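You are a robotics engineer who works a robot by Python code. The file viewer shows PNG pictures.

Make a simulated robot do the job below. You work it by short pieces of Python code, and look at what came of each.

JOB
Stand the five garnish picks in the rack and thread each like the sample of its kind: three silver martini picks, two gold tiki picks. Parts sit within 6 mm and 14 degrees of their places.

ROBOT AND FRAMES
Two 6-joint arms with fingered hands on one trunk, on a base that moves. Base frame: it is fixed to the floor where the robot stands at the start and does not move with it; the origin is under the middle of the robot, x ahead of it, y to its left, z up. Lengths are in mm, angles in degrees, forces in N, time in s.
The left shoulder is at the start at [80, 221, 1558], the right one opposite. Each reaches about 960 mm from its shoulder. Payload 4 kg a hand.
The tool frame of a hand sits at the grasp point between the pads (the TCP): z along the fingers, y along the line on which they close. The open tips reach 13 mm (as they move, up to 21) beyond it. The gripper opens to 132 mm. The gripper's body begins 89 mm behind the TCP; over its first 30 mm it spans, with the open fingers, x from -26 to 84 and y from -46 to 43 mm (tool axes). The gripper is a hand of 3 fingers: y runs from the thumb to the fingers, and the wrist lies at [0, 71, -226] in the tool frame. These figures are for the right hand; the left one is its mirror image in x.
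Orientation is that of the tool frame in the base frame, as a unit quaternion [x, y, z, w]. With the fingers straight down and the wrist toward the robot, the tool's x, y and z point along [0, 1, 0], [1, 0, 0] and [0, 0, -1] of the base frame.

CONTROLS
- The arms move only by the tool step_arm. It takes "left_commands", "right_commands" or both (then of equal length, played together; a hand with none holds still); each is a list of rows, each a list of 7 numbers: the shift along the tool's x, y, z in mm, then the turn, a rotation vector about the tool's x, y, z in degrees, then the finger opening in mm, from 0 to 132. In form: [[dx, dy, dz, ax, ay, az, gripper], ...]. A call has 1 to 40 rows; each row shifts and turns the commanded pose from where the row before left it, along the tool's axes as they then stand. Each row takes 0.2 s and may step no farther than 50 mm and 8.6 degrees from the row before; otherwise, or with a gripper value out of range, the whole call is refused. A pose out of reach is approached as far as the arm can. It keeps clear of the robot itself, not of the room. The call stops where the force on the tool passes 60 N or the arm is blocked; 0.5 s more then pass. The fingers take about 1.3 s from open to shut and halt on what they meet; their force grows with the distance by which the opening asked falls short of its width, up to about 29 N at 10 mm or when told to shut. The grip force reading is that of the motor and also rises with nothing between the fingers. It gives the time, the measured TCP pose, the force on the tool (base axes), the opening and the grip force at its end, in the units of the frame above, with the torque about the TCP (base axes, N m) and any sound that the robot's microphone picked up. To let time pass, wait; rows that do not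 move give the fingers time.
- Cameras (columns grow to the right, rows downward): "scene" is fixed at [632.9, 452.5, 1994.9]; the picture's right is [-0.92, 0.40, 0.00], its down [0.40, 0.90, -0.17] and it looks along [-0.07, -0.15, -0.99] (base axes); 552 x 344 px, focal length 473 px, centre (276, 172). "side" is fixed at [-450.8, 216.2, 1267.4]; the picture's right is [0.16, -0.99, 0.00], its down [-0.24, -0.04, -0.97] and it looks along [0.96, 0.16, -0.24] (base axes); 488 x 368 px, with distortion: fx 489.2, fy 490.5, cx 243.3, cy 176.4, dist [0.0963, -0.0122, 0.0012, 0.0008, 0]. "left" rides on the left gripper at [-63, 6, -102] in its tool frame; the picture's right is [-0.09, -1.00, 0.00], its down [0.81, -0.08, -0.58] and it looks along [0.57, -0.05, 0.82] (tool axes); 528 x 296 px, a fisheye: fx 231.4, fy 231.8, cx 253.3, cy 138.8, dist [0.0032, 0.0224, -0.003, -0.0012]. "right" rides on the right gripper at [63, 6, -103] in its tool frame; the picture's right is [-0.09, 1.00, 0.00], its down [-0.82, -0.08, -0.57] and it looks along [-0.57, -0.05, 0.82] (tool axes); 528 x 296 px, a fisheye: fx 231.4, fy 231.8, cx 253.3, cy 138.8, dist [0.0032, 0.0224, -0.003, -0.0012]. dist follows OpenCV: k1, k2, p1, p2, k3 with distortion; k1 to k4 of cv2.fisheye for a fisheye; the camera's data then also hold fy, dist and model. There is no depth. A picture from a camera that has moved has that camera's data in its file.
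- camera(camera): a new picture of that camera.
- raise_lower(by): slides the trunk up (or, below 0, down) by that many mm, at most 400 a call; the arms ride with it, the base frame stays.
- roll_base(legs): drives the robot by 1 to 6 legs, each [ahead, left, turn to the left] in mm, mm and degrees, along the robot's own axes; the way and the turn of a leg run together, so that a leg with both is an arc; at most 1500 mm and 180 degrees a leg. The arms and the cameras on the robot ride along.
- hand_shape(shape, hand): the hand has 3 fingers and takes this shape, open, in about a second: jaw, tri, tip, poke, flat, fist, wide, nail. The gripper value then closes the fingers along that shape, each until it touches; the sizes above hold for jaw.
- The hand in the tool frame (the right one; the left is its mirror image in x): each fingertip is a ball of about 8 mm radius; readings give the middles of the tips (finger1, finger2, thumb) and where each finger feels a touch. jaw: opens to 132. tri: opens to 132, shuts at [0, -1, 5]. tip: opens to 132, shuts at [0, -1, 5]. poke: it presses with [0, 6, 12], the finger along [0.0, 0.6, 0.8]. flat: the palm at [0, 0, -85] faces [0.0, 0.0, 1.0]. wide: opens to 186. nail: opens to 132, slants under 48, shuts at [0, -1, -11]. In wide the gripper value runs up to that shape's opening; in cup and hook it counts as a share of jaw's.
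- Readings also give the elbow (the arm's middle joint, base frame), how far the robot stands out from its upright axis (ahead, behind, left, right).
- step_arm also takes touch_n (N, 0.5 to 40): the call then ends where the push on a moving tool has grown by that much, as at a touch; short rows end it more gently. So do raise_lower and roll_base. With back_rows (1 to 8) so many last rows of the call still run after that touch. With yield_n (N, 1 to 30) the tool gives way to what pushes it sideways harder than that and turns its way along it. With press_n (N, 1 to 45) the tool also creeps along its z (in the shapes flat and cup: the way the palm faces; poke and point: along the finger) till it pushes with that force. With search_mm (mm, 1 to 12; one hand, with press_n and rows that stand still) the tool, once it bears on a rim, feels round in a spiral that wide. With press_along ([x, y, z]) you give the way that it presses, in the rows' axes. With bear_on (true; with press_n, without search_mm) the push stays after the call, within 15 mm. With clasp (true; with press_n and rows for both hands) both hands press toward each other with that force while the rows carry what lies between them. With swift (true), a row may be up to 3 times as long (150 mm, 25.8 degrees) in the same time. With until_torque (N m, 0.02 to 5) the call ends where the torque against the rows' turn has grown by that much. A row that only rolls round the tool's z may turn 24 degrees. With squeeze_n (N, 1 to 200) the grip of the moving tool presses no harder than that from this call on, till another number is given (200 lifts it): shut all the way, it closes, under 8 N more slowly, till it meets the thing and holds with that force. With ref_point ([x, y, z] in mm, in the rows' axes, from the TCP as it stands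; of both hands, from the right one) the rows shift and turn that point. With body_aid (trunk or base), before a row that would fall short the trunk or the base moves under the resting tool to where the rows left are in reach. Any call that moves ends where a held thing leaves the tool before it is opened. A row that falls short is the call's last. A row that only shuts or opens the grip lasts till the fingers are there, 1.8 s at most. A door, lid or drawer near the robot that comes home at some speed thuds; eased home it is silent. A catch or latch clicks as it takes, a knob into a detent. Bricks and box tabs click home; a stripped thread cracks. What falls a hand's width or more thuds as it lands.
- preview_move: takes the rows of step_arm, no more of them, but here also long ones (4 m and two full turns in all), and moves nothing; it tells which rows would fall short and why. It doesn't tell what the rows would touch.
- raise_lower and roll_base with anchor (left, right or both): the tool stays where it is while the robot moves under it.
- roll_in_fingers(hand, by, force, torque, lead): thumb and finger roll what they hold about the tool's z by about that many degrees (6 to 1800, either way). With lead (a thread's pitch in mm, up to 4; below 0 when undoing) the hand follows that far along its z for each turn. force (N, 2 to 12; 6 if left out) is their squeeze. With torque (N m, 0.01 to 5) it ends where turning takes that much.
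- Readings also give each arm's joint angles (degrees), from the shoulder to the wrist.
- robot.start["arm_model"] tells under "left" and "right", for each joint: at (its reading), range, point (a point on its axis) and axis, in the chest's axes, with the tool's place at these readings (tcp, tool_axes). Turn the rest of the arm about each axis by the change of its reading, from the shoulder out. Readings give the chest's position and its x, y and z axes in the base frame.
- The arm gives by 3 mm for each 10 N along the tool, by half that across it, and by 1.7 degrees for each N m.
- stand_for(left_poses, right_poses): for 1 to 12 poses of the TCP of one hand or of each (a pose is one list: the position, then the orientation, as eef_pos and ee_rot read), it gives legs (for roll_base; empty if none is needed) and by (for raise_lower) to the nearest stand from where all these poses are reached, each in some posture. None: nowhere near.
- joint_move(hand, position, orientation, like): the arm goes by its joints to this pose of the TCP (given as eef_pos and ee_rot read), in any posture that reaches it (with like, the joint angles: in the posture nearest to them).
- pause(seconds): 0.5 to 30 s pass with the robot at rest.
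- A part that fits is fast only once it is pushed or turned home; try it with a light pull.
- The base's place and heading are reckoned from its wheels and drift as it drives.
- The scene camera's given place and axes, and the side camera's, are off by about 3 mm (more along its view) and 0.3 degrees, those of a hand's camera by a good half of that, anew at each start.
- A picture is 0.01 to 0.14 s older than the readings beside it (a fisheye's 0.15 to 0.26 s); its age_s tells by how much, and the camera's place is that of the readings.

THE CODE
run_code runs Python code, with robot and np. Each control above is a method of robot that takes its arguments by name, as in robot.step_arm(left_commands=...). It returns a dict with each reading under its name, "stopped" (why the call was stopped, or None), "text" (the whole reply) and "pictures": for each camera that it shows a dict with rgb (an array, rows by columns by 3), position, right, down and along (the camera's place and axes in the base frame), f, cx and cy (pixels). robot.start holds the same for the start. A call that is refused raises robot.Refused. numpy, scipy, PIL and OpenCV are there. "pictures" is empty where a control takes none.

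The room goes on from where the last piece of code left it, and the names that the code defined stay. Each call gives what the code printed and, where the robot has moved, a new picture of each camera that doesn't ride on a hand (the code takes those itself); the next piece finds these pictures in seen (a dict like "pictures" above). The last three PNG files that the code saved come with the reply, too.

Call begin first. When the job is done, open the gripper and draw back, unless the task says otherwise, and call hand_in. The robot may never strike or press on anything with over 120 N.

Request:
begin()

```text
The code runs in /workdir/runs/start0.
clock: 0.0
left_eef_pos: [344.1, 702.4, 1024.7]
left_ee_rot: [0.707, 0.707, -0.002, -0.001]
left_wrist_force: [-0.6, 0.1, -0.2]
left_torque: [0.0, -0.02, 0.0]
left_gripper_width: 131.7
left_grasp_force: 0.1
left_shape: jaw
left_fingertips: [[-11.4, 74.6, 5.0], [11.7, 73.8, 5.7], [-0.2, -74.4, 4.0]]
left_joint angles: [55.3, 33.5, 0.0, 60.5, -35.5, -114.7, -64.5]
left_elbow: [214.3, 416.7, 1266.7]
right_eef_pos: [637.0, -240.4, 987.5]
right_ee_rot: [0.707, 0.707, -0.001, 0.0]
right_wrist_force: [0.3, 0.1, 0.6]
right_torque: [-0.01, -0.02, 0.04]
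right_gripper_width: 132.0
right_grasp_force: 0.1
right_shape: jaw
right_fingertips: [[11.6, 74.1, 5.0], [-12.0, 74.0, 4.5], [-0.2, -74.5, 4.0]]
right_joint angles: [1.8, 47.6, 0.0, 28.3, -1.3, -115.8, -2.0]
right_elbow: [381.8, -233.6, 1333.9]
trunk travel left (down, up): [-811.0, 29.0]
robot x, y, heading: [2.1, -2.3, -0.0]
stands out: [764.0, 290.0, 755.0, 293.0]
chest position: [4.3, 1.5, 1558.5]
chest axes: [[1.0, 0.0, -0.003], [0.0, 1.0, -0.0013], [0.003, 0.0013, 1.0]]
at 0 s; pictures: scene, side
```

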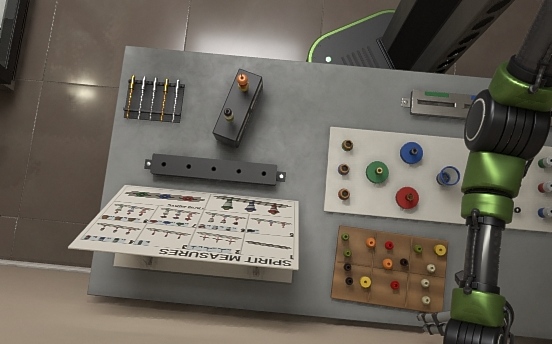

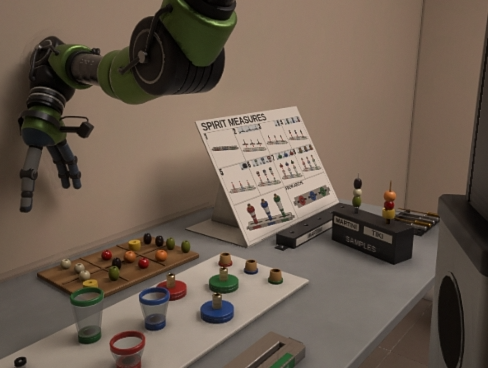

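```python
from PIL import Image
import cv2, json
print(robot.start.keys())
print(json.dumps(robot.start['arm_model'],default=str))
def save(p,name,s=2,crop=None):
    im=Image.fromarray(p['rgb'] if isinstance(p,dict) else p)
    if crop: im=im.crop(crop)
    im=im.resize((int(im.width*s),int(im.height*s)),Image.LANCZOS); im.save(name)
P=robot.start['pictures']
for k,v in P.items(): print(k,{a:b for a,b in v.items() if a!='rgb'})
save(P['scene'],'a.png',3)
save(P['side'],'b.png',3)
l=robot.camera(camera='left'); r=robot.camera(camera='right')
print(l['text'])
save(np.vstack([l['pictures']['left']['rgb'],r['pictures']['right']['rgb']]),'c.png',2)
print({a:b for a,b in l['pictures']['left'].items() if a!='rgb'})
```

```text
dict_keys(['stopped', 'text', 'clock', 'left_eef_pos', 'left_ee_rot', 'left_wrist_force', 'left_torque', 'left_gripper_width', 'left_grasp_force', 'left_shape', 'left_fingertips', 'left_joint angles', 'left_elbow', 'right_eef_pos', 'right_ee_rot', 'right_wrist_force', 'right_torque', 'right_gripper_width', 'right_grasp_force', 'right_shape', 'right_fingertips', 'right_joint angles', 'right_elbow', 'trunk travel left (down, up)', 'robot x, y, heading', 'stands out', 'chest position', 'chest axes', 'pictures', 'arm_model'])
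{"left": {"at": [55.33, 33.53, 0.0, 60.46, -35.48, -114.65, -64.52], "range": [[-107.0, 107.0], [-66.0, 124.0], [0.0, 0.0], [2.0, 147.0], [-164.0, 164.0], [-115.0, 115.0], [-172.0, 172.0]], "point": [[75.0, 218.7, 104.3], [75.3, 218.9, 0.6], [111.0, 270.1, -93.0], [212.0, 415.6, -290.3], [275.7, 507.6, -320.3], [407.6, 698.4, -303.5], [362.9, 698.5, -357.3]], "axis": [[-0.003, -0.0013, 1.0], [0.8224, -0.5688, 0.0017], [0.0, 0.0, 0.0], [0.8224, -0.5688, 0.0017], [-0.5672, -0.8204, -0.0723], [0.6944, -0.4293, -0.5775], [0.639, -0.0011, 0.7692]], "slides": [false, false, false, false, false, false, false], "tcp": [338.0, 698.7, -529.4], "tool_axes": [[-0.0001, 1.0, 0.0015], [1.0, 0.0001, 0.005], [0.005, 0.0015, -1.0]]}, "right": {"at": [1.82, 47.6, 0.0, 28.32, -1.29, -115.8, -1.97], "range": [[-107.0, 107.0], [-66.0, 124.0], [0.0, 0.0], [2.0, 147.0], [-164.0, 164.0], [-115.0, 115.0], [-172.0, 172.0]], "point": [[75.0, -222.9, 103.7], [75.3, -222.8, 0.1], [158.6, -225.3, -75.5], [378.3, -232.1, -223.9], [475.4, -235.1, -287.0], [701.0, -242.3, -343.0], [656.3, -242.2, -396.8]], "axis": [[0.003, 0.0013, -1.0], [-0.0318, -0.9995, -0.0014], [0.0, 0.0, 0.0], [-0.0318, -0.9995, -0.0014], [0.9702, -0.0306, -0.2405], [-0.0264, -0.9994, 0.0204], [-0.6392, 0.0012, -0.769]], "slides": [false, false, false, false, false, false, false], "tcp": [631.4, -241.9, -568.9], "tool_axes": [[0.0, 1.0, 0.0015], [1.0, 0.0, 0.0047], [0.0047, 0.0015, -1.0]]}}
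scene {'position': array([ 632.9,  452.5, 1994.9]), 'right': array([-0.9158,  0.4016,  0.    ]), 'down': array([ 0.3961,  0.9033, -0.165 ]), 'along': array([-0.0663, -0.1511, -0.9863]), 'f': 472.6, 'cx': 276.0, 'cy': 172.0, 'age_s': 0.073}
right {'position': array([ 643.7, -177.7, 1089.5]), 'right': array([ 0.9958, -0.0919, -0.0016]), 'down': array([-0.0742, -0.814 ,  0.5761]), 'along': array([-0.0542, -0.5735, -0.8173]), 'f': 231.4, 'cx': 253.3, 'cy': 138.8, 'fy': 231.8, 'dist': array([ 0.0032,  0.0224, -0.003 , -0.0012]), 'model': 'fisheye', 'age_s': 0.238}
left {'position': array([ 351.9,  638. , 1126.9]), 'right': array([-9.956e-01, -9.340e-02, -2.000e-04]), 'down': array([-0.0765,  0.8151,  0.5742]), 'along': array([-0.0535,  0.5717, -0.8187]), 'f': 231.4, 'cx': 253.3, 'cy': 138.8, 'fy': 231.8, 'dist': array([ 0.0032,  0.0224, -0.003 , -0.0012]), 'model': 'fisheye', 'age_s': 0.179}
side {'position': array([-450.8,  216.2, 1267.4]), 'right': array([ 0.1633, -0.9866,  0.    ]), 'down': array([-0.2379, -0.0394, -0.9705]), 'along': array([ 0.9575,  0.1585, -0.2411]), 'f': 489.2, 'cx': 243.3, 'cy': 176.4, 'fy': 490.5, 'dist': array([ 0.0963, -0.0122,  0.0012,  0.0008,  0.    ]), 'model': 'radial', 'age_s': 0.049}
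taken
{'position': array([ 351.9,  638. , 1126.9]), 'right': array([-9.956e-01, -9.340e-02, -2.000e-04]), 'down': array([-0.0765,  0.8151,  0.5742]), 'along': array([-0.0535,  0.5717, -0.8187]), 'f': 231.4, 'cx': 253.3, 'cy': 138.8, 'fy': 231.8, 'dist': array([ 0.0032,  0.0224, -0.003 , -0.0012]), 'model': 'fisheye', 'age_s': 0.179}
at 0 s; pictures: a.png, b.png, c.png
```

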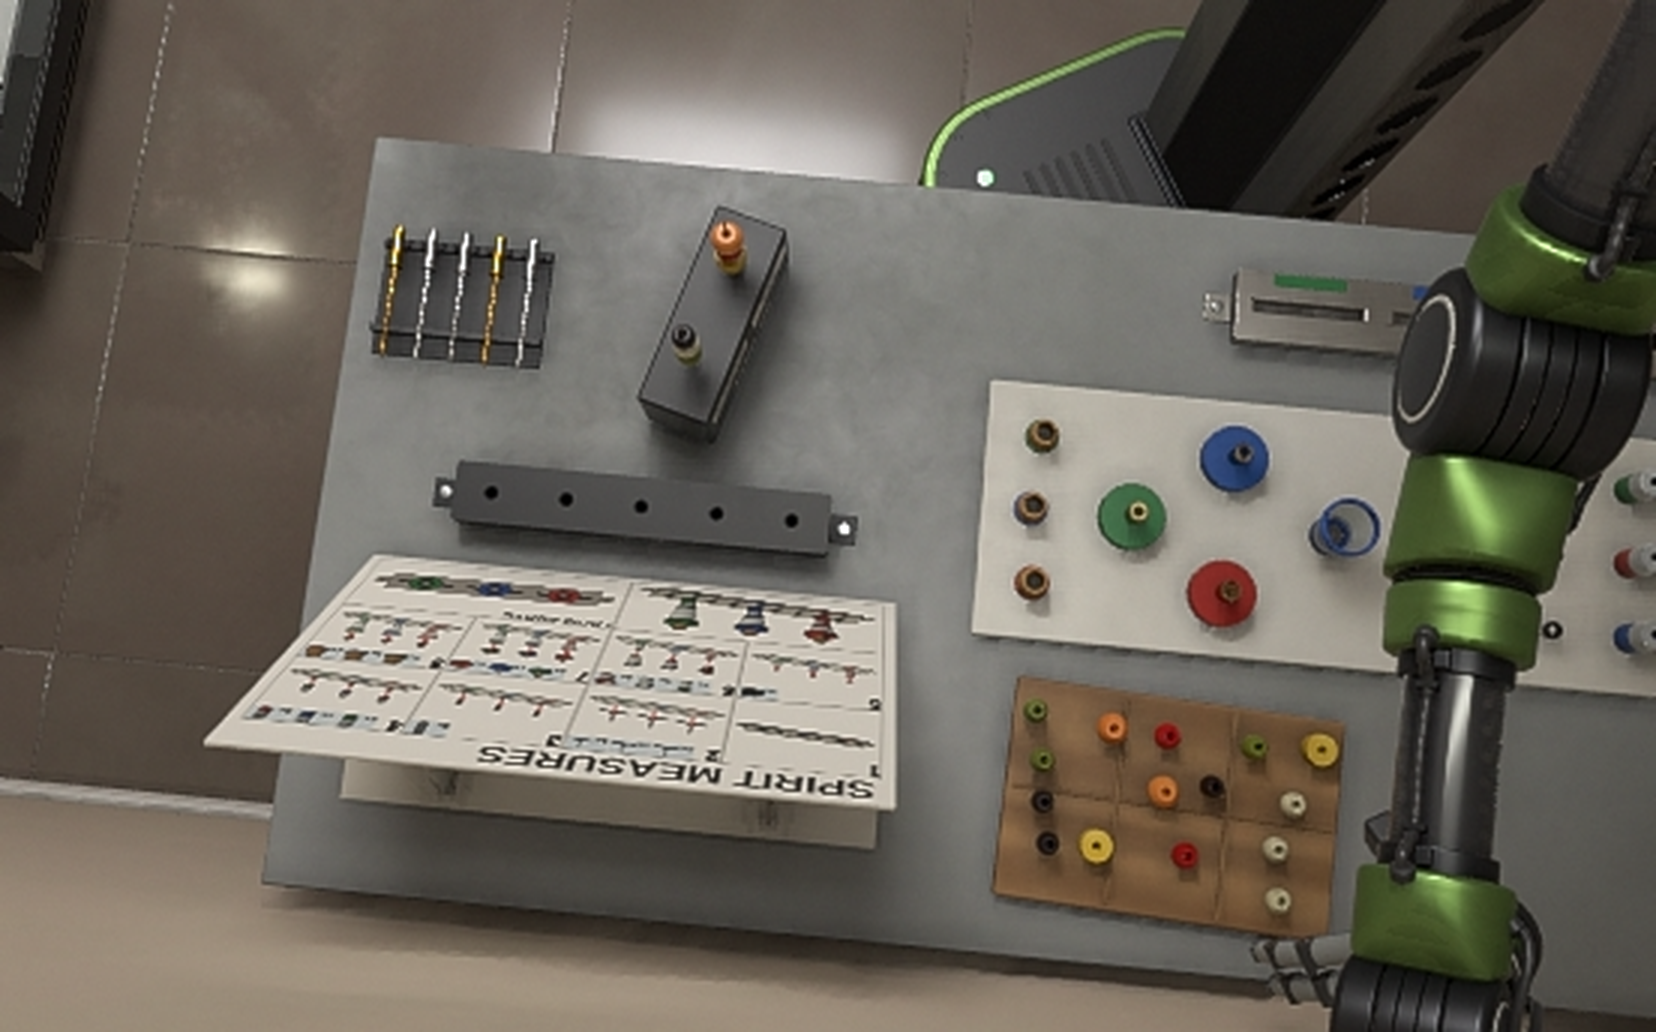

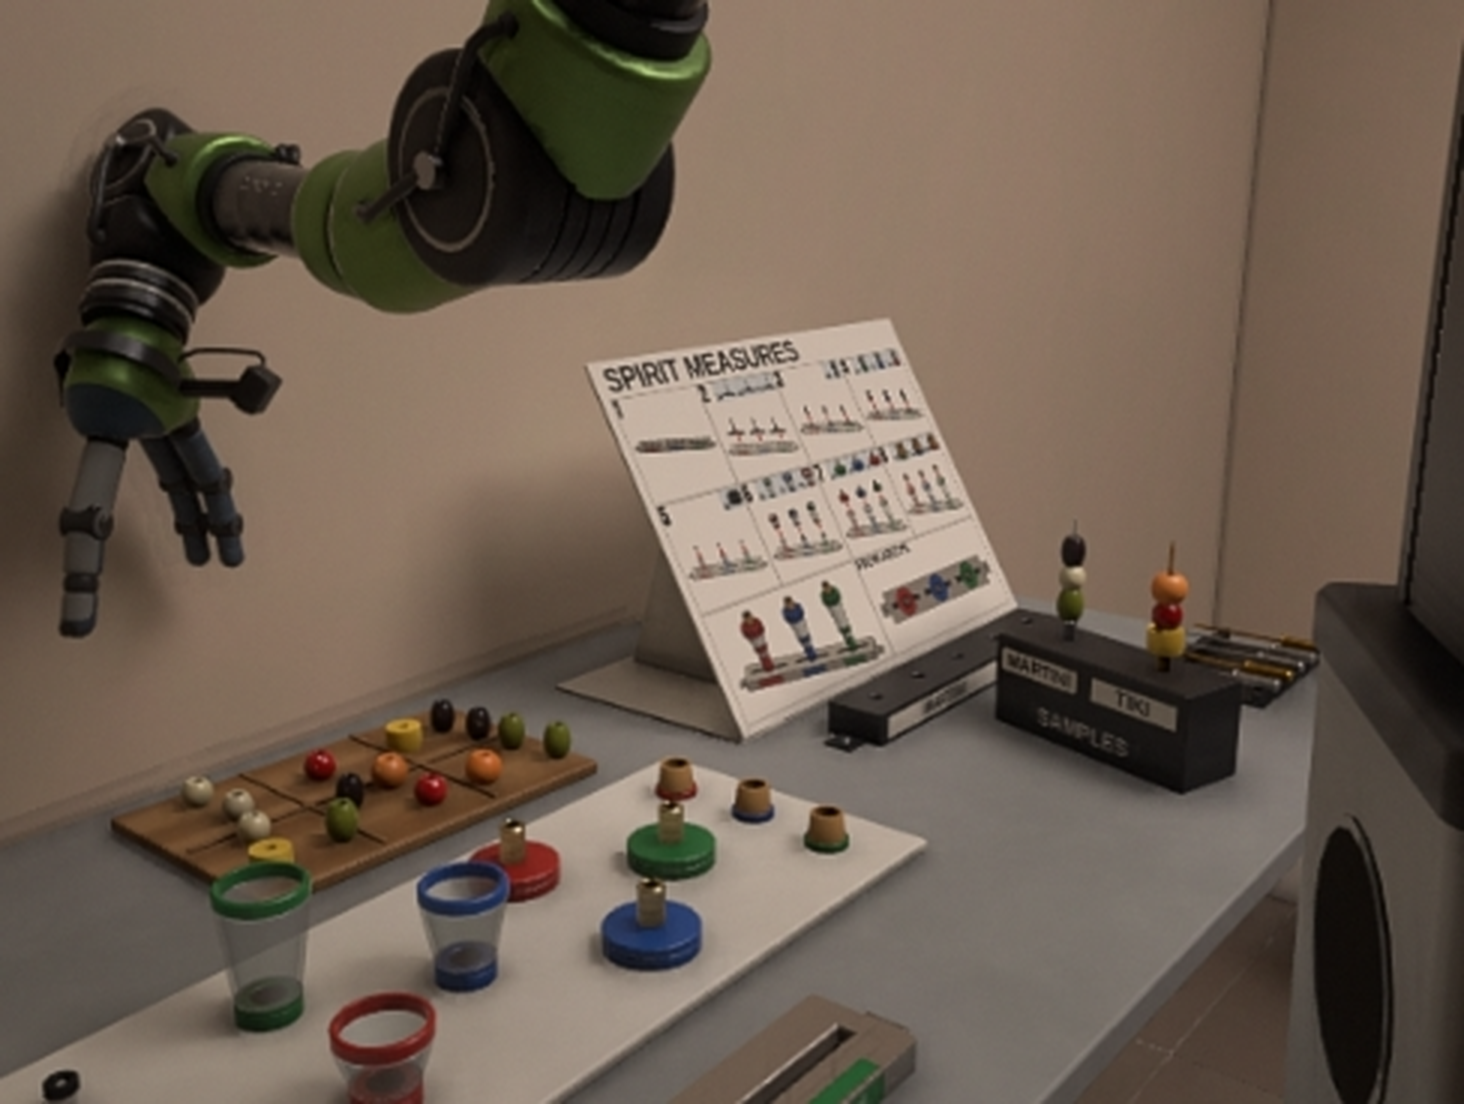

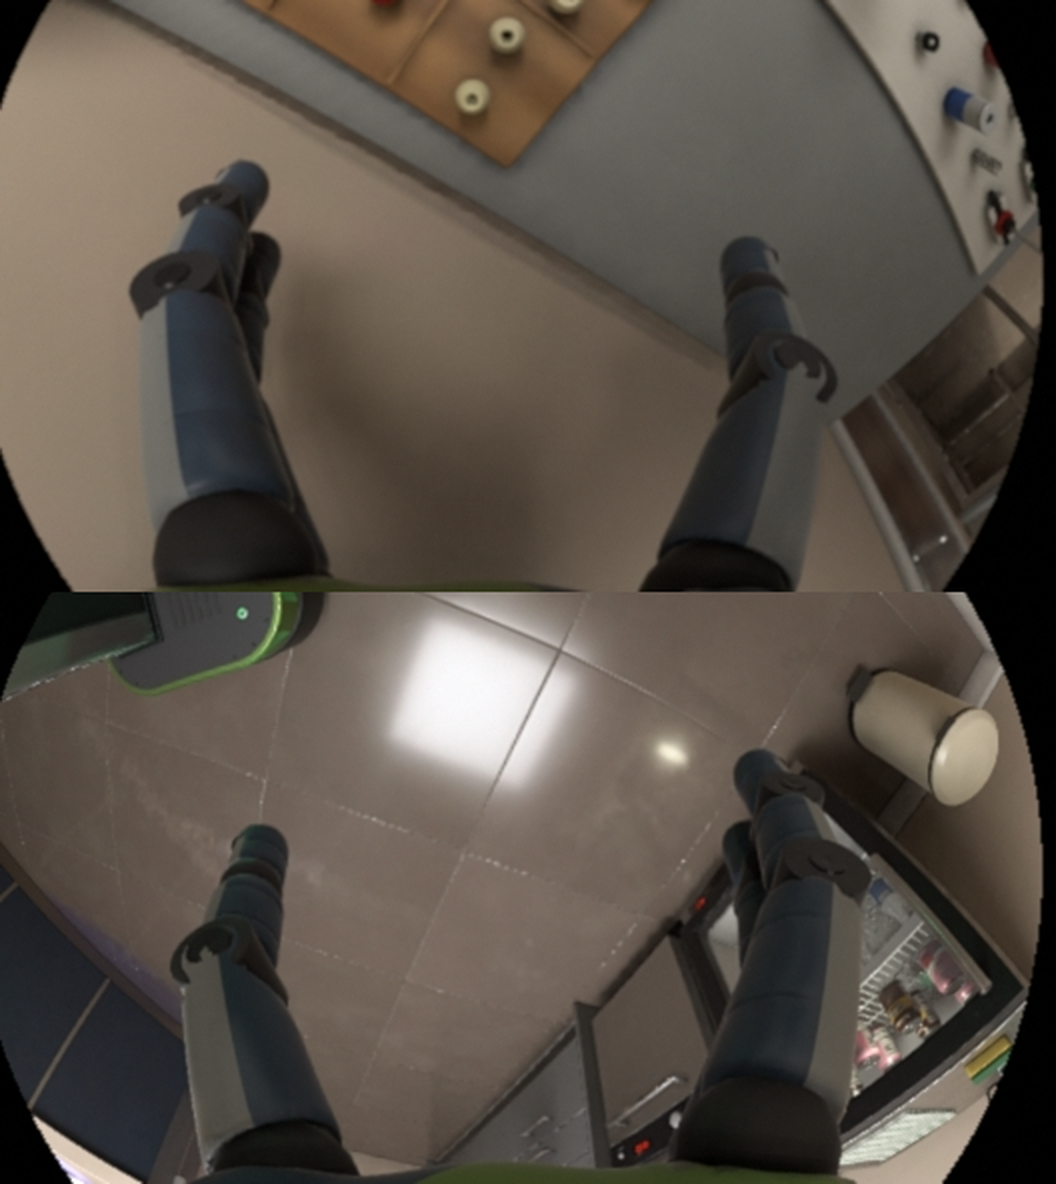

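```python
from scipy.spatial.transform import Rotation as Rot
np.set_printoptions(precision=1,suppress=True,linewidth=160)
def ray(p,u,v):
    fx=p['f']; fy=p.get('fy',fx); K=np.array([[fx,0,p['cx']],[0,fy,p['cy']],[0,0,1.]])
    m=p.get('model')
    if m=='fisheye':
        x=(u-p['cx'])/fx; y=(v-p['cy'])/fy; td=np.hypot(x,y); k=p['dist']; t=td
        for i in range(20):
            t=t-(t*(1+k[0]*t**2+k[1]*t**4+k[2]*t**6+k[3]*t**8)-td)/(1+3*k[0]*t**2+5*k[1]*t**4+7*k[2]*t**6+9*k[3]*t**8)
        c=np.array([np.sin(t)*x/max(td,1e-9),np.sin(t)*y/max(td,1e-9),np.cos(t)])
    elif m=='radial':
        xy=cv2.undistortPoints(np.array([[[u,v]]],float),K,np.array(p['dist']))[0,0]; c=np.array([xy[0],xy[1],1])
    else: c=np.array([(u-p['cx'])/fx,(v-p['cy'])/fy,1])
    d=c[0]*np.array(p['right'])+c[1]*np.array(p['down'])+c[2]*np.array(p['along'])
    return np.array(p['position'],float),d/np.linalg.norm(d)
def proj(p,X):
    X=np.asarray(X,float); one=X.ndim==1; X=np.atleast_2d(X)
    d=X-np.array(p['position']); c=np.stack([d@p['right'],d@p['down'],d@p['along']],1)
    fx=p['f']; fy=p.get('fy',fx); m=p.get('model')
    if m=='fisheye':
        r=np.hypot(c[:,0],c[:,1]); t=np.arctan2(r,c[:,2]); k=p['dist']; td=t*(1+k[0]*t**2+k[1]*t**4+k[2]*t**6+k[3]*t**8)
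        x=c[:,0]/np.maximum(r,1e-9)*td; y=c[:,1]/np.maximum(r,1e-9)*td
    else:
        x=c[:,0]/c[:,2]; y=c[:,1]/c[:,2]
        if m=='radial':
            k1,k2,p1,p2,k3=p['dist']; r2=x*x+y*y; s=1+k1*r2+k2*r2**2+k3*r2**3
            x,y=x*s+2*p1*x*y+p2*(r2+2*x*x), y*s+p1*(r2+2*y*y)+2*p2*x*y
    o=np.stack([fx*x+p['cx'],fy*y+p['cy']],1)
    return o[0] if one else o
def onz(p,u,v,z):
    o,d=ray(p,u,v); return o+d*(z-o[2])/d[2]
def tri(*obs):
    A=np.zeros((3,3));b=np.zeros(3);R=[]
    for p,u,v in obs:
        o,d=ray(p,u,v); M=np.eye(3)-np.outer(d,d); A+=M;b+=M@o;R.append((o,M))
    X=np.linalg.solve(A,b); return X,np.array([np.linalg.norm(M@(X-o)) for o,M in R])
S0=P['scene'];D0=P['side']
def t3(a,b): return tri((S0,(a[0]+.5)/3-.5,(a[1]+.5)/3-.5),(D0,(b[0]+.5)/3-.5,(b[1]+.5)/3-.5))
for n,a,b in [('mat corner',(991,381),(926,843)),('board corner',(1018,677),(597,762)),('board corner2',(1331,938),(113,822)),('hole1',(792,520),(876,695)),('hole2',(716,513),(918,674)),('hole3',(641,506),(958,655)),('screw',(844,528),(843,740)),('orange sample',(727,238),(1169,587)),('black sample',(684,336),(1073,550)),('sign top L',(895,808),(586,362)),('sign top R',(206,743),(890,319)),('sign bot L',(896,603),(744,738)),('green',(1036,710),(556,738)),('yellow',(1096,846),(404,733)),('white',(1278,900),(197,790)),('sample box',(712,425),(997,636)),('sample box',(786,230),(1187,705))]:
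    print(n,*t3(a,b))
```

```text
mat corner [389.4 231.7 864.6] [2.6 2.6]
board corner [471.  459.9 867. ] [2.6 2.6]
board corner2 [335.2 735.7 867.1] [0.7 0.7]
hole1 [585.9 275.7 885.4] [2.7 2.7]
hole2 [638.9 246.6 885.1] [3.1 3.1]
hole3 [691.3 217.1 884.7] [2.8 2.8]
screw [548.9 295.8 863.3] [3.5 3.5]
orange sample [550.4  78.2 989. ] [2.8 2.8]
black sample [608.9 137.8 997. ] [3. 3.]
sign top L [ 608.9  499.3 1124.8] [1.6 1.6]
sign top R [ 976.3  296.  1123.2] [1.5 1.5]
sign bot L [535.4 367.3 865.1] [2.5 2.5]
green [471.1 488.7 882.7] [2.7 2.7]
yellow [472.4 600.2 879. ] [1.7 1.7]
white [362.  692.8 878.8] [2.2 2.2]
sample box [614.8 189.2 926.9] [2.5 2.5]
sample box [499.8  67.7 924.3] [3.9 3.9]
at 0 s; pictures: none, as the robot has not moved
```

```python
def s3(u,v,z): return onz(S0,(u+.5)/3-.5,(v+.5)/3-.5,z)
c0=s3(376,139,861);c1=s3(1470,234,861);c2=s3(263,883,861)
print(c0,c1,c2)
ang=np.arctan2(*(c0-c1)[1::-1]);print(np.degrees(ang))
U=np.array([np.cos(ang),np.sin(ang),0]);V=np.array([-np.sin(ang),np.cos(ang),0]);Z=np.array([0,0,1.])
TB=np.stack([U,V,Z],1)
def T(x): return TB.T@np.asarray(x,float)
def B(u,v=None,z=None):
    return TB@(np.asarray(u,float) if v is None else np.array([u,v,z],float))
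for n,x in [('c0',c0),('c1',c1),('c2',c2),('Lsh',[80,221,1558]),('Rsh',[80,-221,1558]),('Ltcp',robot.start['left_eef_pos']),('Rtcp',robot.start['right_eef_pos']),('signTL',[608.9,499.3,1124.8]),('signTR',[976.3,296,1123.2]),('signBL',[535.4,367.3,865]),('tiki',[550.4,78.2,989]),('mart',[608.9,137.8,997])]: print(n,T(x))
for a in [(792,520),(716,513),(641,506),(566,499),(491,492)]: print('hole',T(s3(*a,885)))
for a,b in [((400,227),(383,355)),((433,230),(416,357)),((467,234),(451,360)),((501,237),(485,363)),((535,240),(519,366))]: print('pick',T(s3(*a,885)),T(s3(*b,885)))
FR0={'g1':(1036,710),'g2':(1042,759),'g3':(1254,747),'k1':(1043,801),'k2':(1047,844),'k3':(1212,787),'w1':(1293,804),'w2':(1275,849),'w3':(1278,900),'y1':(1096,846),'y2':(1320,749),'r1':(1167,736),'r2':(1185,855),'o1':(1112,728),'o2':(1162,791)}
for k,a in FR0.items(): print(k,T(s3(*a,882)))
for a in [(719,207),(786,230),(712,425),(640,399)]: print('box',T(s3(*a,925)))
print(robot.start['text'][-600:])
```

```text
[ 778.1 -173.5  861. ] [-32.4 274.3 861. ] [1075.4  366.3  861. ]
-28.91871401445221
c0 [765.  224.4 861. ]
c1 [-161.   224.4  861. ]
c2 [764.2 840.6 861. ]
Lsh [ -36.8  232.1 1558. ]
Rsh [ 176.9 -154.8 1558. ]
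Ltcp [ -38.5  781.2 1024.7]
Rtcp [673.8  97.6 987.5]
signTL [ 291.5  731.5 1124.8]
signTR [ 711.4  731.2 1123.2]
signBL [291.  580.4 865. ]
tiki [444.  334.6 989. ]
mart [466.3 415.1 997. ]
hole [381.1 522.3 885. ]
hole [441.7 522.2 885. ]
hole [501.7 522.  885. ]
hole [561.7 521.9 885. ]
hole [621.9 521.7 885. ]
pick [725.2 308.8 885. ] [723.6 417.8 885. ]
pick [697.9 308.9 885. ] [696.8 417.  885. ]
pick [669.6 309.7 885. ] [668.2 416.9 885. ]
pick [641.5 309.7 885. ] [640.5 416.9 885. ]
pick [613.4 309.8 885. ] [612.8 416.9 885. ]
g1 [177.8 653.6 882. ]
g2 [170.7 690.7 882. ]
g3 [  7.7 666.6 882. ]
k1 [167.8 722.5 882. ]
k2 [162.6 754.5 882. ]
k3 [ 38.7 700.  882. ]
w1 [-24.  707.2 882. ]
w2 [-11.6 742.2 882. ]
w3 [-15.3 780.  882. ]
y1 [125.1 752.5 882. ]
y2 [-43.3 663.4 882. ]
r1 [ 75.3 664.3 882. ]
r2 [ 56.9 753.  882. ]
o1 [118.1 662.1 882. ]
o2 [ 76.9 706.6 882. ]
box [461.3 283.3 925. ]
box [406.4 297.5 925. ]
box [448.2 460.3 925. ]
box [506.  444.8 925. ]
 987.5]
right_ee_rot: [0.707, 0.707, -0.001, 0.0]
right_wrist_force: [0.3, 0.1, 0.6]
right_torque: [-0.01, -0.02, 0.04]
right_gripper_width: 132.0
right_grasp_force: 0.1
right_shape: jaw
right_fingertips: [[11.6, 74.1, 5.0], [-12.0, 74.0, 4.5], [-0.2, -74.5, 4.0]]
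right_joint angles: [1.8, 47.6, 0.0, 28.3, -1.3, -115.8, -2.0]
right_elbow: [381.8, -233.6, 1333.9]
trunk travel left (down, up): [-811.0, 29.0]
robot x, y, heading: [2.1, -2.3, -0.0]
stands out: [764.0, 290.0, 755.0, 293.0]
chest position: [4.3, 1.5, 1558.5]
chest axes: [[1.0, 0.0, -0.003], [0.0, 1.0, -0.0013], [0.003, 0.0013, 1.0]]
at 0 s; pictures: none, as the robot has not moved
```

```python
from scipy.optimize import least_squares
AM=robot.start['arm_model']
ST=dict(robot.start)
IDX=[0,1,3,4,5,6]
def chest(): return np.array(ST['chest position']),np.array(ST['chest axes']).T
def fk(h,q,cp=None,links=False):
    m=AM[h]; R=np.eye(3);t=np.zeros(3);pts=[]
    for i in range(7):
        p=np.array(m['point'][i]); pts.append(R@p+t)
        if i==2: continue
        a=np.array(m['axis'][i]);a=a/np.linalg.norm(a)
        Ri=cv2.Rodrigues(a*np.radians(q[i]-m['at'][i]))[0]
        t=R@(p-Ri@p)+t; R=R@Ri
    c,C=chest()
    if cp is not None: c=cp
    pos=C@(R@np.array(m['tcp'])+t)+c; Rr=C@R@np.array(m['tool_axes']).T
    if links: return pos,Rr,np.array([C@x+c for x in pts])
    return pos,Rr
def full(x): 
    q=np.zeros(7);q[IDX]=x;return q
def ik(h,pos,R,q0,cp=None):
    rg=np.array(AM[h]['range'])[IDX]
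    def f(x):
        p,Rr=fk(h,full(x),cp); return np.r_[p-pos,200*cv2.Rodrigues(Rr@R.T)[0].ravel()]
    x0=np.clip(np.array(q0)[IDX],rg[:,0]+.01,rg[:,1]-.01)
    s=least_squares(f,x0,bounds=(rg[:,0],rg[:,1]),max_nfev=40,xtol=1e-5,ftol=1e-5)
    return full(s.x),np.linalg.norm(s.fun)
def iks(h,pos,R,cp=None,n=8):
    out=[];rs=np.random.RandomState(0);rg=np.array(AM[h]['range'])
    for i in range(n):
        q0=rg[:,0]+(rg[:,1]-rg[:,0])*rs.rand(7); q0[0]=0;q0[1]=20;q0[3]=70
        q,e=ik(h,pos,R,q0,cp)
        if e<1 and not any(np.abs(q-o).max()<3 for o in out): out.append(q)
    return out
def ori(z,y):
    # table-frame tool z and approx y -> base rotation
    z=np.array(z,float);z/=np.linalg.norm(z);y=np.array(y,float);y=y-z*(y@z);y/=np.linalg.norm(y)
    return TB@np.stack([np.cross(y,z),y,z],1)
import time
t=time.time()
for h in ['left','right']:
  for dz in [0,-200]:
    cp=chest()[0]+[0,0,dz]
    for name,pos in [('pick',(670,350,885)),('rack',(500,522,940)),('fruit',(60,710,882))]:
      if h=='right' and name=='fruit':continue
      for tilt in [-45,0,45,90]:
        if name=='fruit' and tilt in(-45,90): continue
        if name=='rack' and tilt==-45: continue
        if name=='pick' and tilt>0: continue
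        for sy in [1,-1]:
            a=np.radians(tilt); R=ori([0,np.sin(a),-np.cos(a)],[sy,0,0])
            print(h,dz,name,tilt,sy,[q[IDX].round(0).tolist() for q in iks(h,B(pos),R,cp,6)])
print(time.time()-t)
```

```text
left 0 pick -45 1 []
left 0 pick -45 -1 []
left 0 pick 0 1 []
left 0 pick 0 -1 []
left 0 rack 0 1 []
left 0 rack 0 -1 [[3.0, 29.0, 53.0, -154.0, 50.0, -43.0], [3.0, 29.0, 53.0, 26.0, -50.0, 137.0]]
left 0 rack 45 1 []
left 0 rack 45 -1 [[-13.0, 20.0, 57.0, 135.0, 29.0, -2.0]]
left 0 rack 90 1 []
left 0 rack 90 -1 []
left 0 fruit 0 1 [[42.0, 24.0, 52.0, -37.0, -91.0, -66.0], [42.0, 24.0, 52.0, 143.0, 91.0, 114.0]]
left 0 fruit 0 -1 [[58.0, 18.0, 60.0, -139.0, 79.0, -95.0], [58.0, 18.0, 60.0, 41.0, -79.0, 85.0]]
left 0 fruit 45 1 [[33.0, 1.0, 70.0, -61.0, -70.0, -23.0], [33.0, 1.0, 70.0, 119.0, 70.0, 157.0]]
left 0 fruit 45 -1 [[56.0, -5.0, 77.0, 61.0, -43.0, 42.0], [56.0, -5.0, 77.0, -119.0, 43.0, -138.0]]
left -200 pick -45 1 []
left -200 pick -45 -1 []
left -200 pick 0 1 []
left -200 pick 0 -1 [[-18.0, 48.0, 44.0, 8.0, -53.0, 167.0]]
left -200 rack 0 1 []
left -200 rack 0 -1 [[3.0, 31.0, 84.0, -160.0, 80.0, -29.0], [3.0, 31.0, 85.0, 20.0, -80.0, 151.0]]
left -200 rack 45 1 []
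left -200 rack 45 -1 [[-13.0, 18.0, 93.0, 156.0, 58.0, -30.0], [-13.0, 18.0, 93.0, -24.0, -58.0, 150.0]]
left -200 rack 90 1 []
left -200 rack 90 -1 [[-21.0, 15.0, 70.0, 85.0, 42.0, 7.0]]
left -200 fruit 0 1 []
left -200 fruit 0 -1 [[58.0, 17.0, 95.0, -138.0, 105.0, -73.0], [58.0, 17.0, 95.0, 42.0, -105.0, 107.0]]
left -200 fruit 45 1 [[33.0, -3.0, 109.0, -55.0, -89.0, -53.0], [33.0, -3.0, 109.0, 125.0, 89.0, 127.0]]
left -200 fruit 45 -1 [[56.0, -9.0, 115.0, 41.0, -65.0, 74.0], [56.0, -9.0, 115.0, -139.0, 65.0, -106.0]]
right 0 pick -45 1 []
right 0 pick -45 -1 []
right 0 pick 0 1 []
right 0 pick 0 -1 []
right 0 rack 0 1 []
right 0 rack 0 -1 []
right 0 rack 45 1 []
right 0 rack 45 -1 []
right 0 rack 90 1 []
right 0 rack 90 -1 []
right -200 pick -45 1 []
right -200 pick -45 -1 []
right -200 pick 0 1 []
right -200 pick 0 -1 [[-21.0, 52.0, 37.0, -33.0, -65.0, -122.0], [-21.0, 52.0, 37.0, 147.0, 65.0, 58.0]]
right -200 rack 0 1 []
right -200 rack 0 -1 []
right -200 rack 45 1 [[-24.0, 49.0, 40.0, 57.0, -87.0, 33.0], [-24.0, 49.0, 40.0, -123.0, 87.0, -147.0]]
right -200 rack 45 -1 [[-35.0, 33.0, 70.0, -26.0, -51.0, -92.0], [-35.0, 33.0, 70.0, 154.0, 51.0, 88.0]]
right -200 rack 90 1 []
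right -200 rack 90 -1 [[-32.0, 24.0, 57.0, 51.0, 14.0, -140.0], [-32.0, 24.0, 57.0, -129.0, -14.0, 40.0]]
4.235299825668335
at 0 s; pictures: none, as the robot has not moved
```

```python
def upd(r):
    for k,v in r.items():
        if k not in('pictures','text','stopped'): ST[k]=v
    return r
def pose(h): return np.array(ST[h+'_eef_pos'],float),Rot.from_quat(ST[h+'_ee_rot']).as_matrix()
def Q(h): return np.array(ST[h+'_joint angles'],float)
GR={'left':132.,'right':132.}
def yawR(yaw,tilt=0,roll=0):
    # tool y at table angle yaw, fingers down; then tilt about tool y, roll about tool x
    a=np.radians(yaw); R=ori([0,0,-1],[np.cos(a),np.sin(a),0])
    return R@Rot.from_rotvec([0,np.radians(tilt),0]).as_matrix()@Rot.from_rotvec([np.radians(roll),0,0]).as_matrix()
def interp(p0,R0,p1,R1,mm=30,deg=6):
    rv=Rot.from_matrix(R0.T@R1).as_rotvec()
    n=max(1,int(np.ceil(max(np.linalg.norm(p1-p0)/mm,np.degrees(np.linalg.norm(rv))/deg))))
    return [(p0+(p1-p0)*i/n,R0@Rot.from_rotvec(rv*i/n).as_matrix()) for i in range(1,n+1)]
def mkrows(p0,R0,seq,g):
    rows=[]
    for p,R in seq:
        rows.append([*map(float,R0.T@(p-p0)),*map(float,np.degrees(Rot.from_matrix(R0.T@R).as_rotvec())),float(g)]); p0,R0=p,R
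    return rows
def boxd(x,lo,hi): return np.linalg.norm(np.maximum(0,np.maximum(np.array(lo)-x,x-np.array(hi))),axis=-1)
sg=np.array([151,259.])/np.hypot(151,259)
def obst(x):
    d={}
    d['table']=boxd(x,[-450,224,800],[765,845,861]); d['wall']=845-x[:,1]
    y=np.stack([x[:,0],(x[:,1]-580)*sg[0]+(x[:,2]-865)*sg[1],(x[:,1]-580)*sg[1]-(x[:,2]-865)*sg[0]],1)
    d['sign']=boxd(y,[291,0,0],[712,301,200])
    c,s=np.cos(np.radians(-15)),np.sin(np.radians(-15)); y=x-[456,372,0]; y=np.stack([c*y[:,0]+s*y[:,1],-s*y[:,0]+c*y[:,1],y[:,2]],1)
    d['box']=boxd(y,[-30,-86,860],[30,86,927])
    d['smp']=np.minimum(boxd(x,[434,325,900],[454,345,1020]),boxd(x,[456,405,900],[476,425,1020]))
    d['mat']=boxd(x,[-450,380,860],[200,610,955])
    return d
def spheres(h,pos,R,L,g=40):
    sx=1 if h=='right' else -1
    S=[([0,0,-115],48),([0,20,-140],50),([0,45,-180],50),([0,71,-226],60),([63*sx,6,-110],24),([40*sx,6,-115],22)]
    for x in(-12,12): S+=[([x,g/2+8,5],8),([x,g/2+18,-35],12),([x,35,-75],14)]
    S+=[([0,-g/2-8,5],8),([0,-g/2-18,-35],12),([0,-35,-75],14)]
    c=[pos+R@np.array(a,float) for a,_ in S];r=[b for _,b in S]
    if L is not None:
        for t in np.linspace(0,1,5): c.append(L[3]+(L[5]-L[3])*t);r.append(65)
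        for t in np.linspace(0,1,5): c.append(L[1]+(L[3]-L[1])*t);r.append(75)
    return np.array(c)@TB,np.array(r)
def check(h,seq,q=None,cp=None,g=None,verbose=True):
    q=Q(h) if q is None else q; best={};emax=0;qs=[]
    for p,R in seq:
        q,e=ik(h,p,R,q,cp);emax=max(emax,e);qs.append(q)
        _,_,L=fk(h,q,cp,True);c,r=spheres(h,p,R,L,GR[h] if g is None else g)
        for k,d in obst(c).items(): best[k]=min(best.get(k,1e9),(d-r).min())
    qs=np.array(qs)
    if verbose: print('ikerr %.1f'%emax,{k:int(v) for k,v in best.items()},'\n qend',q[IDX].round(0),'min',qs.min(0)[IDX].round(0),'max',qs.max(0)[IDX].round(0),'maxstep',np.abs(np.diff(qs,axis=0)).max().round(0) if len(qs)>1 else 0)
    return emax,best,q
def path(h,wps,mm=30,deg=6,start=None):
    p,R=pose(h) if start is None else start;seq=[]
    for x,Rn in wps:
        x=p if x is None else B(x); Rn=R if Rn is None else Rn
        seq+=interp(p,R,x,Rn,mm,deg);p,R=x,Rn
    return seq
def status(h):
    p,R=pose(h);print(h,'T',T(p),'z',(TB.T@R[:,2]).round(3).tolist(),'y',(TB.T@R[:,1]).round(3).tolist(),'F',T(ST[h+'_wrist_force']),'w',ST[h+'_gripper_width'],'gf',ST[h+'_grasp_force'],'q',Q(h)[IDX].round(0),'t',ST['clock'])
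def go(h,wps,g=None,mm=30,deg=6,chk=True,quiet=False,**kw):
    if g is not None: GR[h]=g
    seq=path(h,wps,mm,deg)
    if chk:
        e,best,q=check(h,seq,verbose=False)
        if e>8: 
            check(h,seq); raise RuntimeError('ik')
    rows=mkrows(*pose(h),seq,GR[h])
    for i in range(0,len(rows),40):
        r=upd(robot.step_arm(**{h+'_commands':rows[i:i+40]},**kw))
        if r['stopped']: print('STOPPED',r['stopped']);break
    if not quiet: status(h)
    return r
def cam(c): 
    return robot.camera(camera=c)['pictures'][c]
check('left',path('left',[((0,700,1030),yawR(0)),((60,620,1080),yawR(-90))]))
check('right',path('right',[((674,98,1000),yawR(-10)),((600,60,1080),yawR(-90))]))
save(D0,'a.png',5,(330,180,488,368))
```

```text
ikerr 0.0 {'table': 151, 'wall': -13, 'sign': 185, 'box': 396, 'smp': 390, 'mat': 79} 
 qend [  44.   -4.  121.  -11.  -79. -165.] min [  43.   -4.   65.  -42. -114. -165.] max [ 54.  30. 121. -11. -79. -70.] maxstep 7.0
ikerr 8.4 {'table': 142, 'wall': 654, 'sign': 450, 'box': 211, 'smp': 217, 'mat': 453} 
 qend [ 10.  13. 101.  38. -97. 119.] min [   2.   13.   25.    2. -115.    3.] max [ 10.  49. 101.  42. -97. 119.] maxstep 7.0
at 0 s; pictures: a.png
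```

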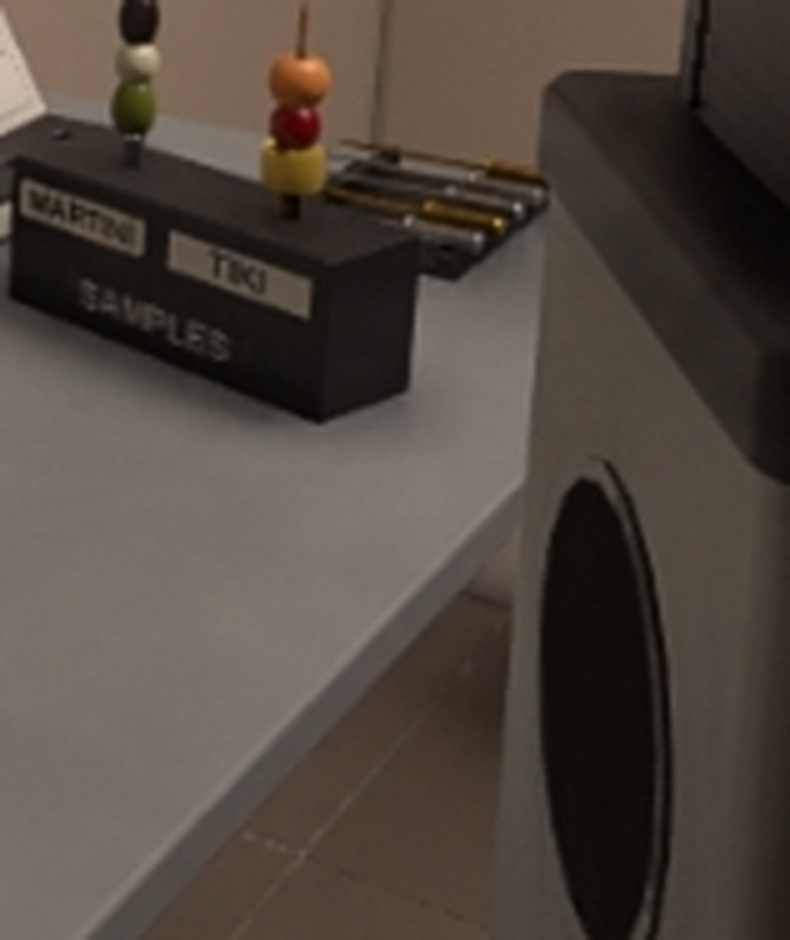

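```python
go('left',[((-38,720,1025),yawR(15)),((0,620,1050),yawR(-30))])
go('right',[((640,80,980),yawR(0)),((600,30,1000),yawR(-90))])
a=cam('right');b=cam('left')
save(np.vstack([a['rgb'],b['rgb']]),'a.png',2.4)
```

```text
left T [   1.8  619.  1049.5] z [-0.001, 0.001, -1.0] y [0.866, -0.5, -0.002] F [-0.4  0.3  0.4] w 131.7 gf 0.2 q [  46.   -1.  113.  -39.  -98. -115.] t 3.0
ikerr 21.6 {'table': 141, 'wall': 656, 'sign': 453, 'box': 203, 'smp': 223, 'mat': 440} 
 qend [ 14.   9.  93.  38. -89. 109.] min [   2.    9.   26.    2. -115.    4.] max [ 14.  48.  93.  40. -89. 109.] maxstep 10.0
Traceback (most recent call last):
  File "code6", line 3, in <module>
    go('right',[((640,80,980),yawR(0)),((600,30,1000),yawR(-90))])
    ~~^^^^^^^^^^^^^^^^^^^^^^^^^^^^^^^^^^^^^^^^^^^^^^^^^^^^^^^^^^^^
  File "code5", line 67, in go
    check(h,seq); raise RuntimeError('ik')
                  ^^^^^^^^^^^^^^^^^^^^^^^^
RuntimeError: ik
at 3 s; pictures: scene, side
```

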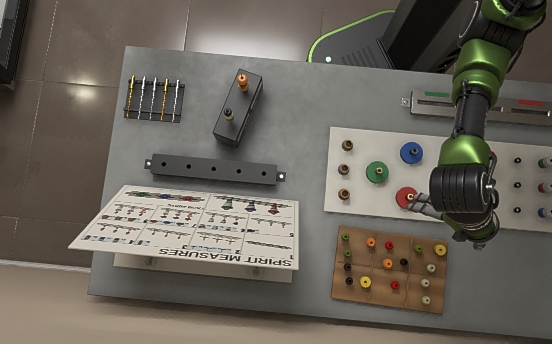

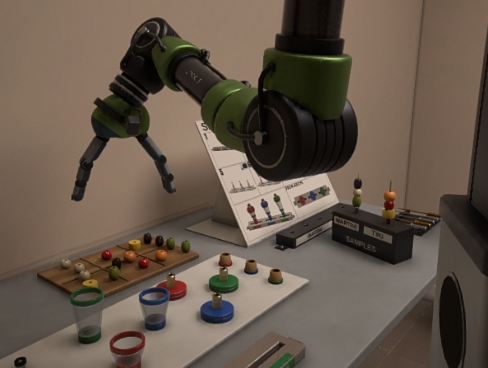

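```python
for w in ([((674,98,975),yawR(-20)),((660,60,975),yawR(-90))],[((690,100,975),yawR(-20,0,-8)),((660,60,975),yawR(-90))],[((690,100,975),yawR(-20,0,8)),((660,60,975),yawR(-90))]):
    e,_,_=check('right',path('right',w))
    if e<1: break
go('right',w)
a=cam('right');b=cam('left')
save(np.vstack([a['rgb'],b['rgb']]),'a.png',2.4)
```

```text
ikerr 0.0 {'table': 129, 'wall': 654, 'sign': 441, 'box': 204, 'smp': 226, 'mat': 459} 
 qend [ 12.  19.  74.  38. -82. 105.] min [   2.   19.   23.    2. -113.    3.] max [ 12.  50.  74.  40. -82. 105.] maxstep 6.0
right T [660.   61.1 973.2] z [0.0, 0.006, -1.0] y [-0.003, -1.0, -0.006] F [-0.3  0.9 -0.8] w 132.0 gf 0.0 q [ 12.  19.  75.  39. -82. 105.] t 7.7
at 8 s; pictures: scene, side, a.png
```

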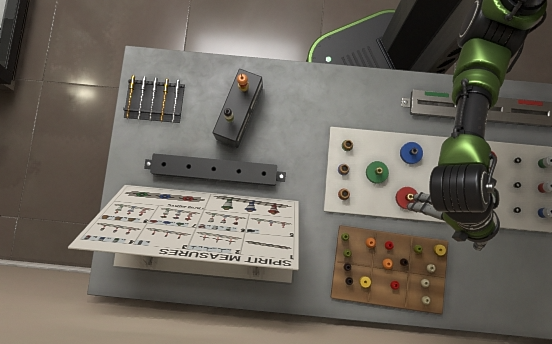

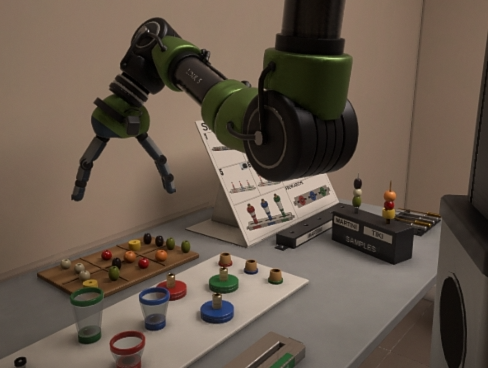

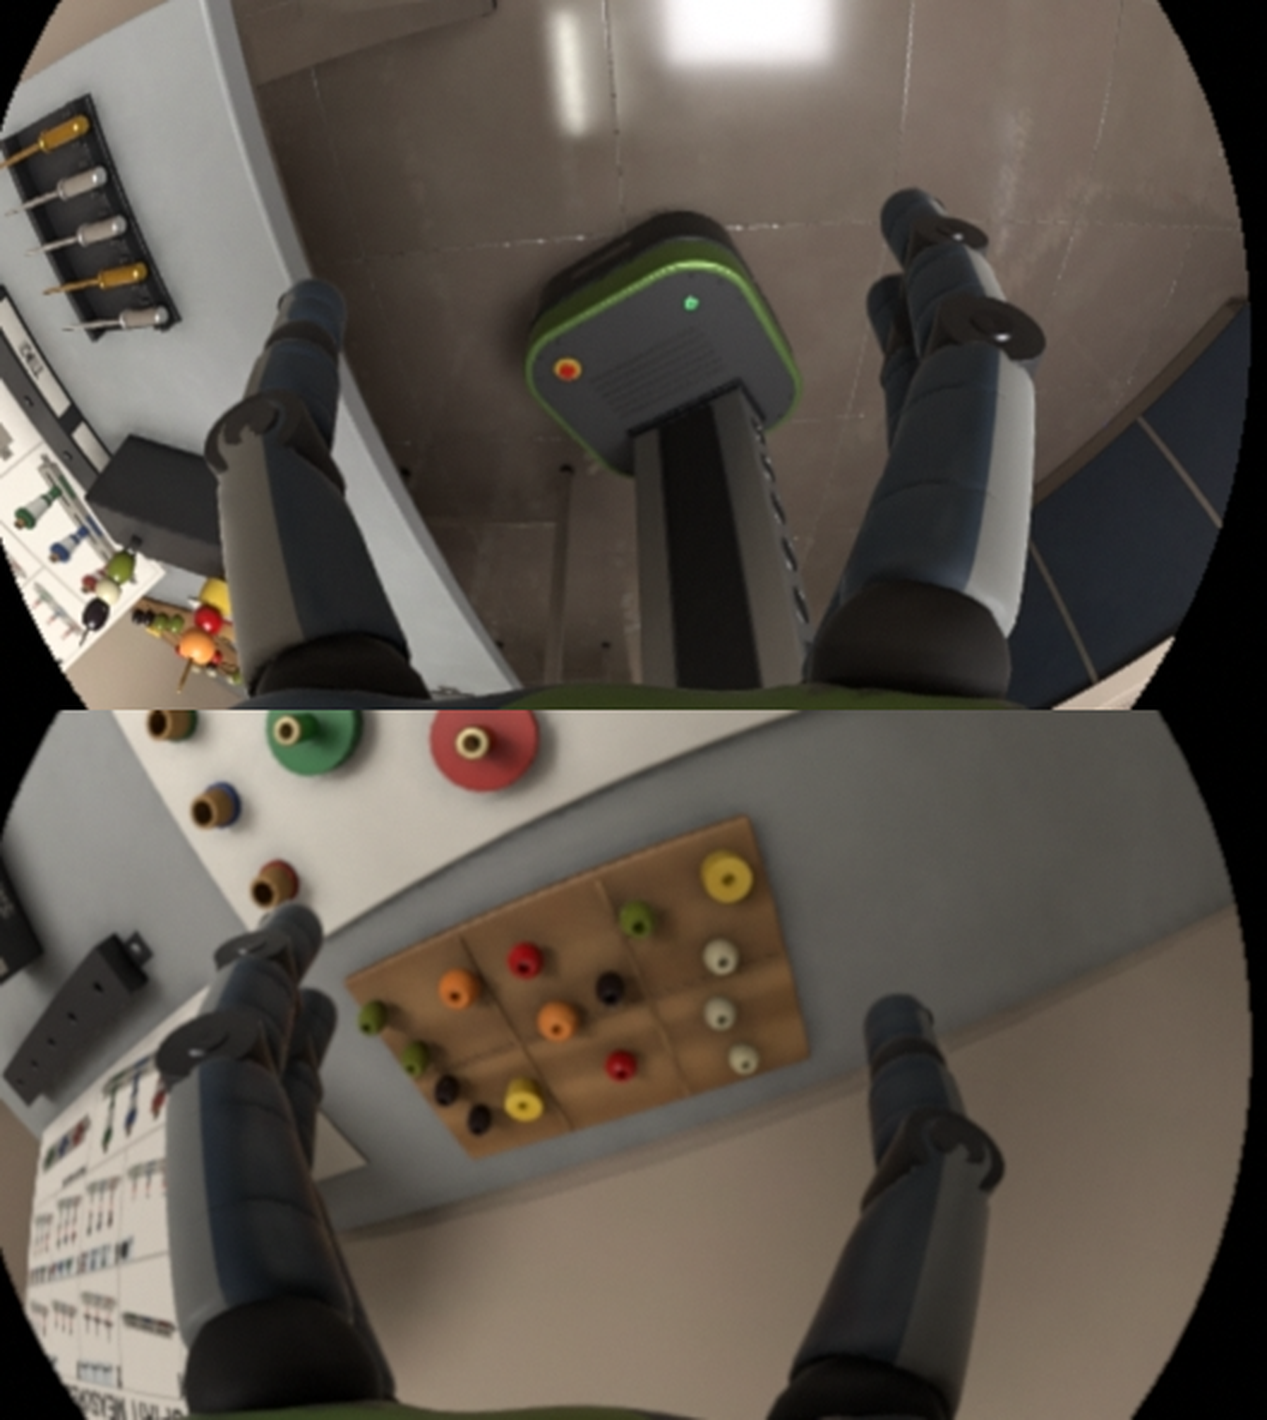

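```python
for uv in [(1240,300),(1035,500),(495,5),(567,468)]: print(T(onz(a,uv[0]/2.4,uv[1]/2.4,0)))
for uv in [(530,350),(690,260),(800,390),(625,475)]: print('base',T(onz(a,uv[0]/2.4,uv[1]/2.4,300)))
def insR(phi,th=15):
    p=np.radians(phi);t=np.radians(th)
    return ori([np.cos(p)*np.cos(t),np.sin(p)*np.cos(t),-np.sin(t)],[-np.sin(p),np.cos(p),0])
def grR(th=15):
    t=np.radians(th);return ori([0,-np.sin(t),-np.cos(t)],[-1,0,0])
tests=[('pk1',(613,375,885),grR()),('pk5',(725,375,885),grR()),('in1',(381,522,935),insR(20)),('in5',(622,522,935),insR(20)),
('th1',(381,522,912),yawR(-120)),('th5',(622,522,1000),yawR(-120)),('f1',(178,653,880),yawR(-120)),('f2',(-15,780,880),yawR(-90)),('f3',(-43,663,1000),yawR(-120))]
c00=chest()[0].copy()
for du,dz in [(150,0),(250,0),(150,-100),(250,-100)]:
    cp=c00+B(du,0,dz); print('--',du,dz)
    for n,x,R in tests:
        qs=iks('left',B(x),R,cp,8)
        print(n,[q[IDX].round(0).astype(int).tolist() for q in qs], [int(fk('left',q,cp,True)[2][3][2]) for q in qs][:1])
```

```text
[  -95.6 -2280.4     0. ]
[-1035.3 -1551.7     0. ]
[722.7 272.3   0. ]
[-504.5  301.1    0. ]
base [153.7 253.1 300. ]
base [306.8 -30.4 300. ]
base [  10.9 -243.7  300. ]
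base [-195.8  111.5  300. ]
-- 150 0
pk1 [[-4, 18, 60, -144, 50, -37], [-4, 18, 60, 36, -50, 143]] [1212]
pk5 [] []
in1 [[53, -6, 69, -106, 96, 161], [53, -6, 69, 74, -96, -19]] [1181]
in5 [[16, 14, 45, 92, -64, -20], [16, 14, 45, -88, 64, 160]] [1203]
th1 [[16, -8, 97, -13, -51, -160]] [1181]
th5 [[-3, 23, 72, -24, -63, -141], [-3, 23, 72, 156, 63, 39]] [1229]
f1 [[56, -2, 85, -158, 48, -35], [56, -2, 85, 22, -48, 145]] [1182]
f2 [[76, 22, 55, -164, 38, -24], [76, 22, 55, 15, -38, 156]] [1223]
f3 [[88, 6, 96, -147, 80, -56], [88, 6, 96, 33, -80, 124]] [1189]
-- 250 0
pk1 [[3, 2, 80, -143, 58, -40], [3, 2, 80, 37, -58, 141]] [1185]
pk5 [[-4, 20, 57, -143, 49, -37], [-4, 20, 57, 37, -49, 143]] [1218]
in1 [[73, -5, 68, -117, 113, 154], [73, -5, 69, 63, -113, -26]] [1181]
in5 [[29, 2, 60, 85, -75, -16], [29, 2, 60, -95, 75, 164]] [1185]
th1 [] []
th5 [[3, 9, 92, 161, 66, 30], [3, 9, 92, -19, -66, -150]] [1194]
f1 [[72, -1, 84, -149, 55, -52], [72, -1, 84, 31, -55, 128]] [1183]
f2 [[86, 30, 41, -153, 37, -42], [86, 30, 41, 27, -37, 138]] [1252]
f3 [[99, 14, 86, -143, 84, -67], [99, 14, 86, 37, -84, 113]] [1204]
-- 150 -100
pk1 [[-4, 15, 81, -150, 65, -25], [-4, 15, 81, 30, -65, 155]] [1105]
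pk5 [[-8, 34, 51, -149, 54, -27], [-8, 34, 51, 31, -54, 153]] [1169]
in1 [[53, -13, 94, 76, -101, -2]] [1084]
in5 [[16, 5, 76, 82, -65, 4]] [1087]
th1 [[16, -7, 113, -11, -67, -164]] [1081]
th5 [[-3, 25, 86, 158, 77, 32], [-3, 25, 86, -22, -77, -148]] [1136]
f1 [[56, -3, 103, -162, 64, -28], [56, -3, 103, 18, -64, 152]] [1082]
f2 [[76, 18, 77, 11, -56, 162]] [1113]
f3 [[88, 10, 109, -147, 93, -48], [88, 10, 109, 33, -93, 132]] [1095]
-- 250 -100
pk1 [[3, 1, 98, -148, 72, -29], [3, 1, 98, 32, -72, 151]] [1084]
pk5 [[-4, 16, 79, -150, 64, -25], [-4, 16, 79, 30, -64, 155]] [1109]
in1 [] []
in5 [[29, -5, 87, 80, -77, 4]] [1081]
th1 [] []
th5 [[3, 13, 105, 162, 82, 25], [3, 13, 105, -18, -82, -155]] [1101]
f1 [[72, -2, 102, -153, 70, -43], [72, -2, 102, 27, -70, 137]] [1082]
f2 [[86, 24, 68, -161, 56, -31], [86, 24, 68, 19, -56, 149]] [1131]
f3 [[99, 17, 98, -143, 97, -57], [99, 17, 98, 37, -97, 123]] [1111]
at 8 s; pictures: none, as the robot has not moved
```

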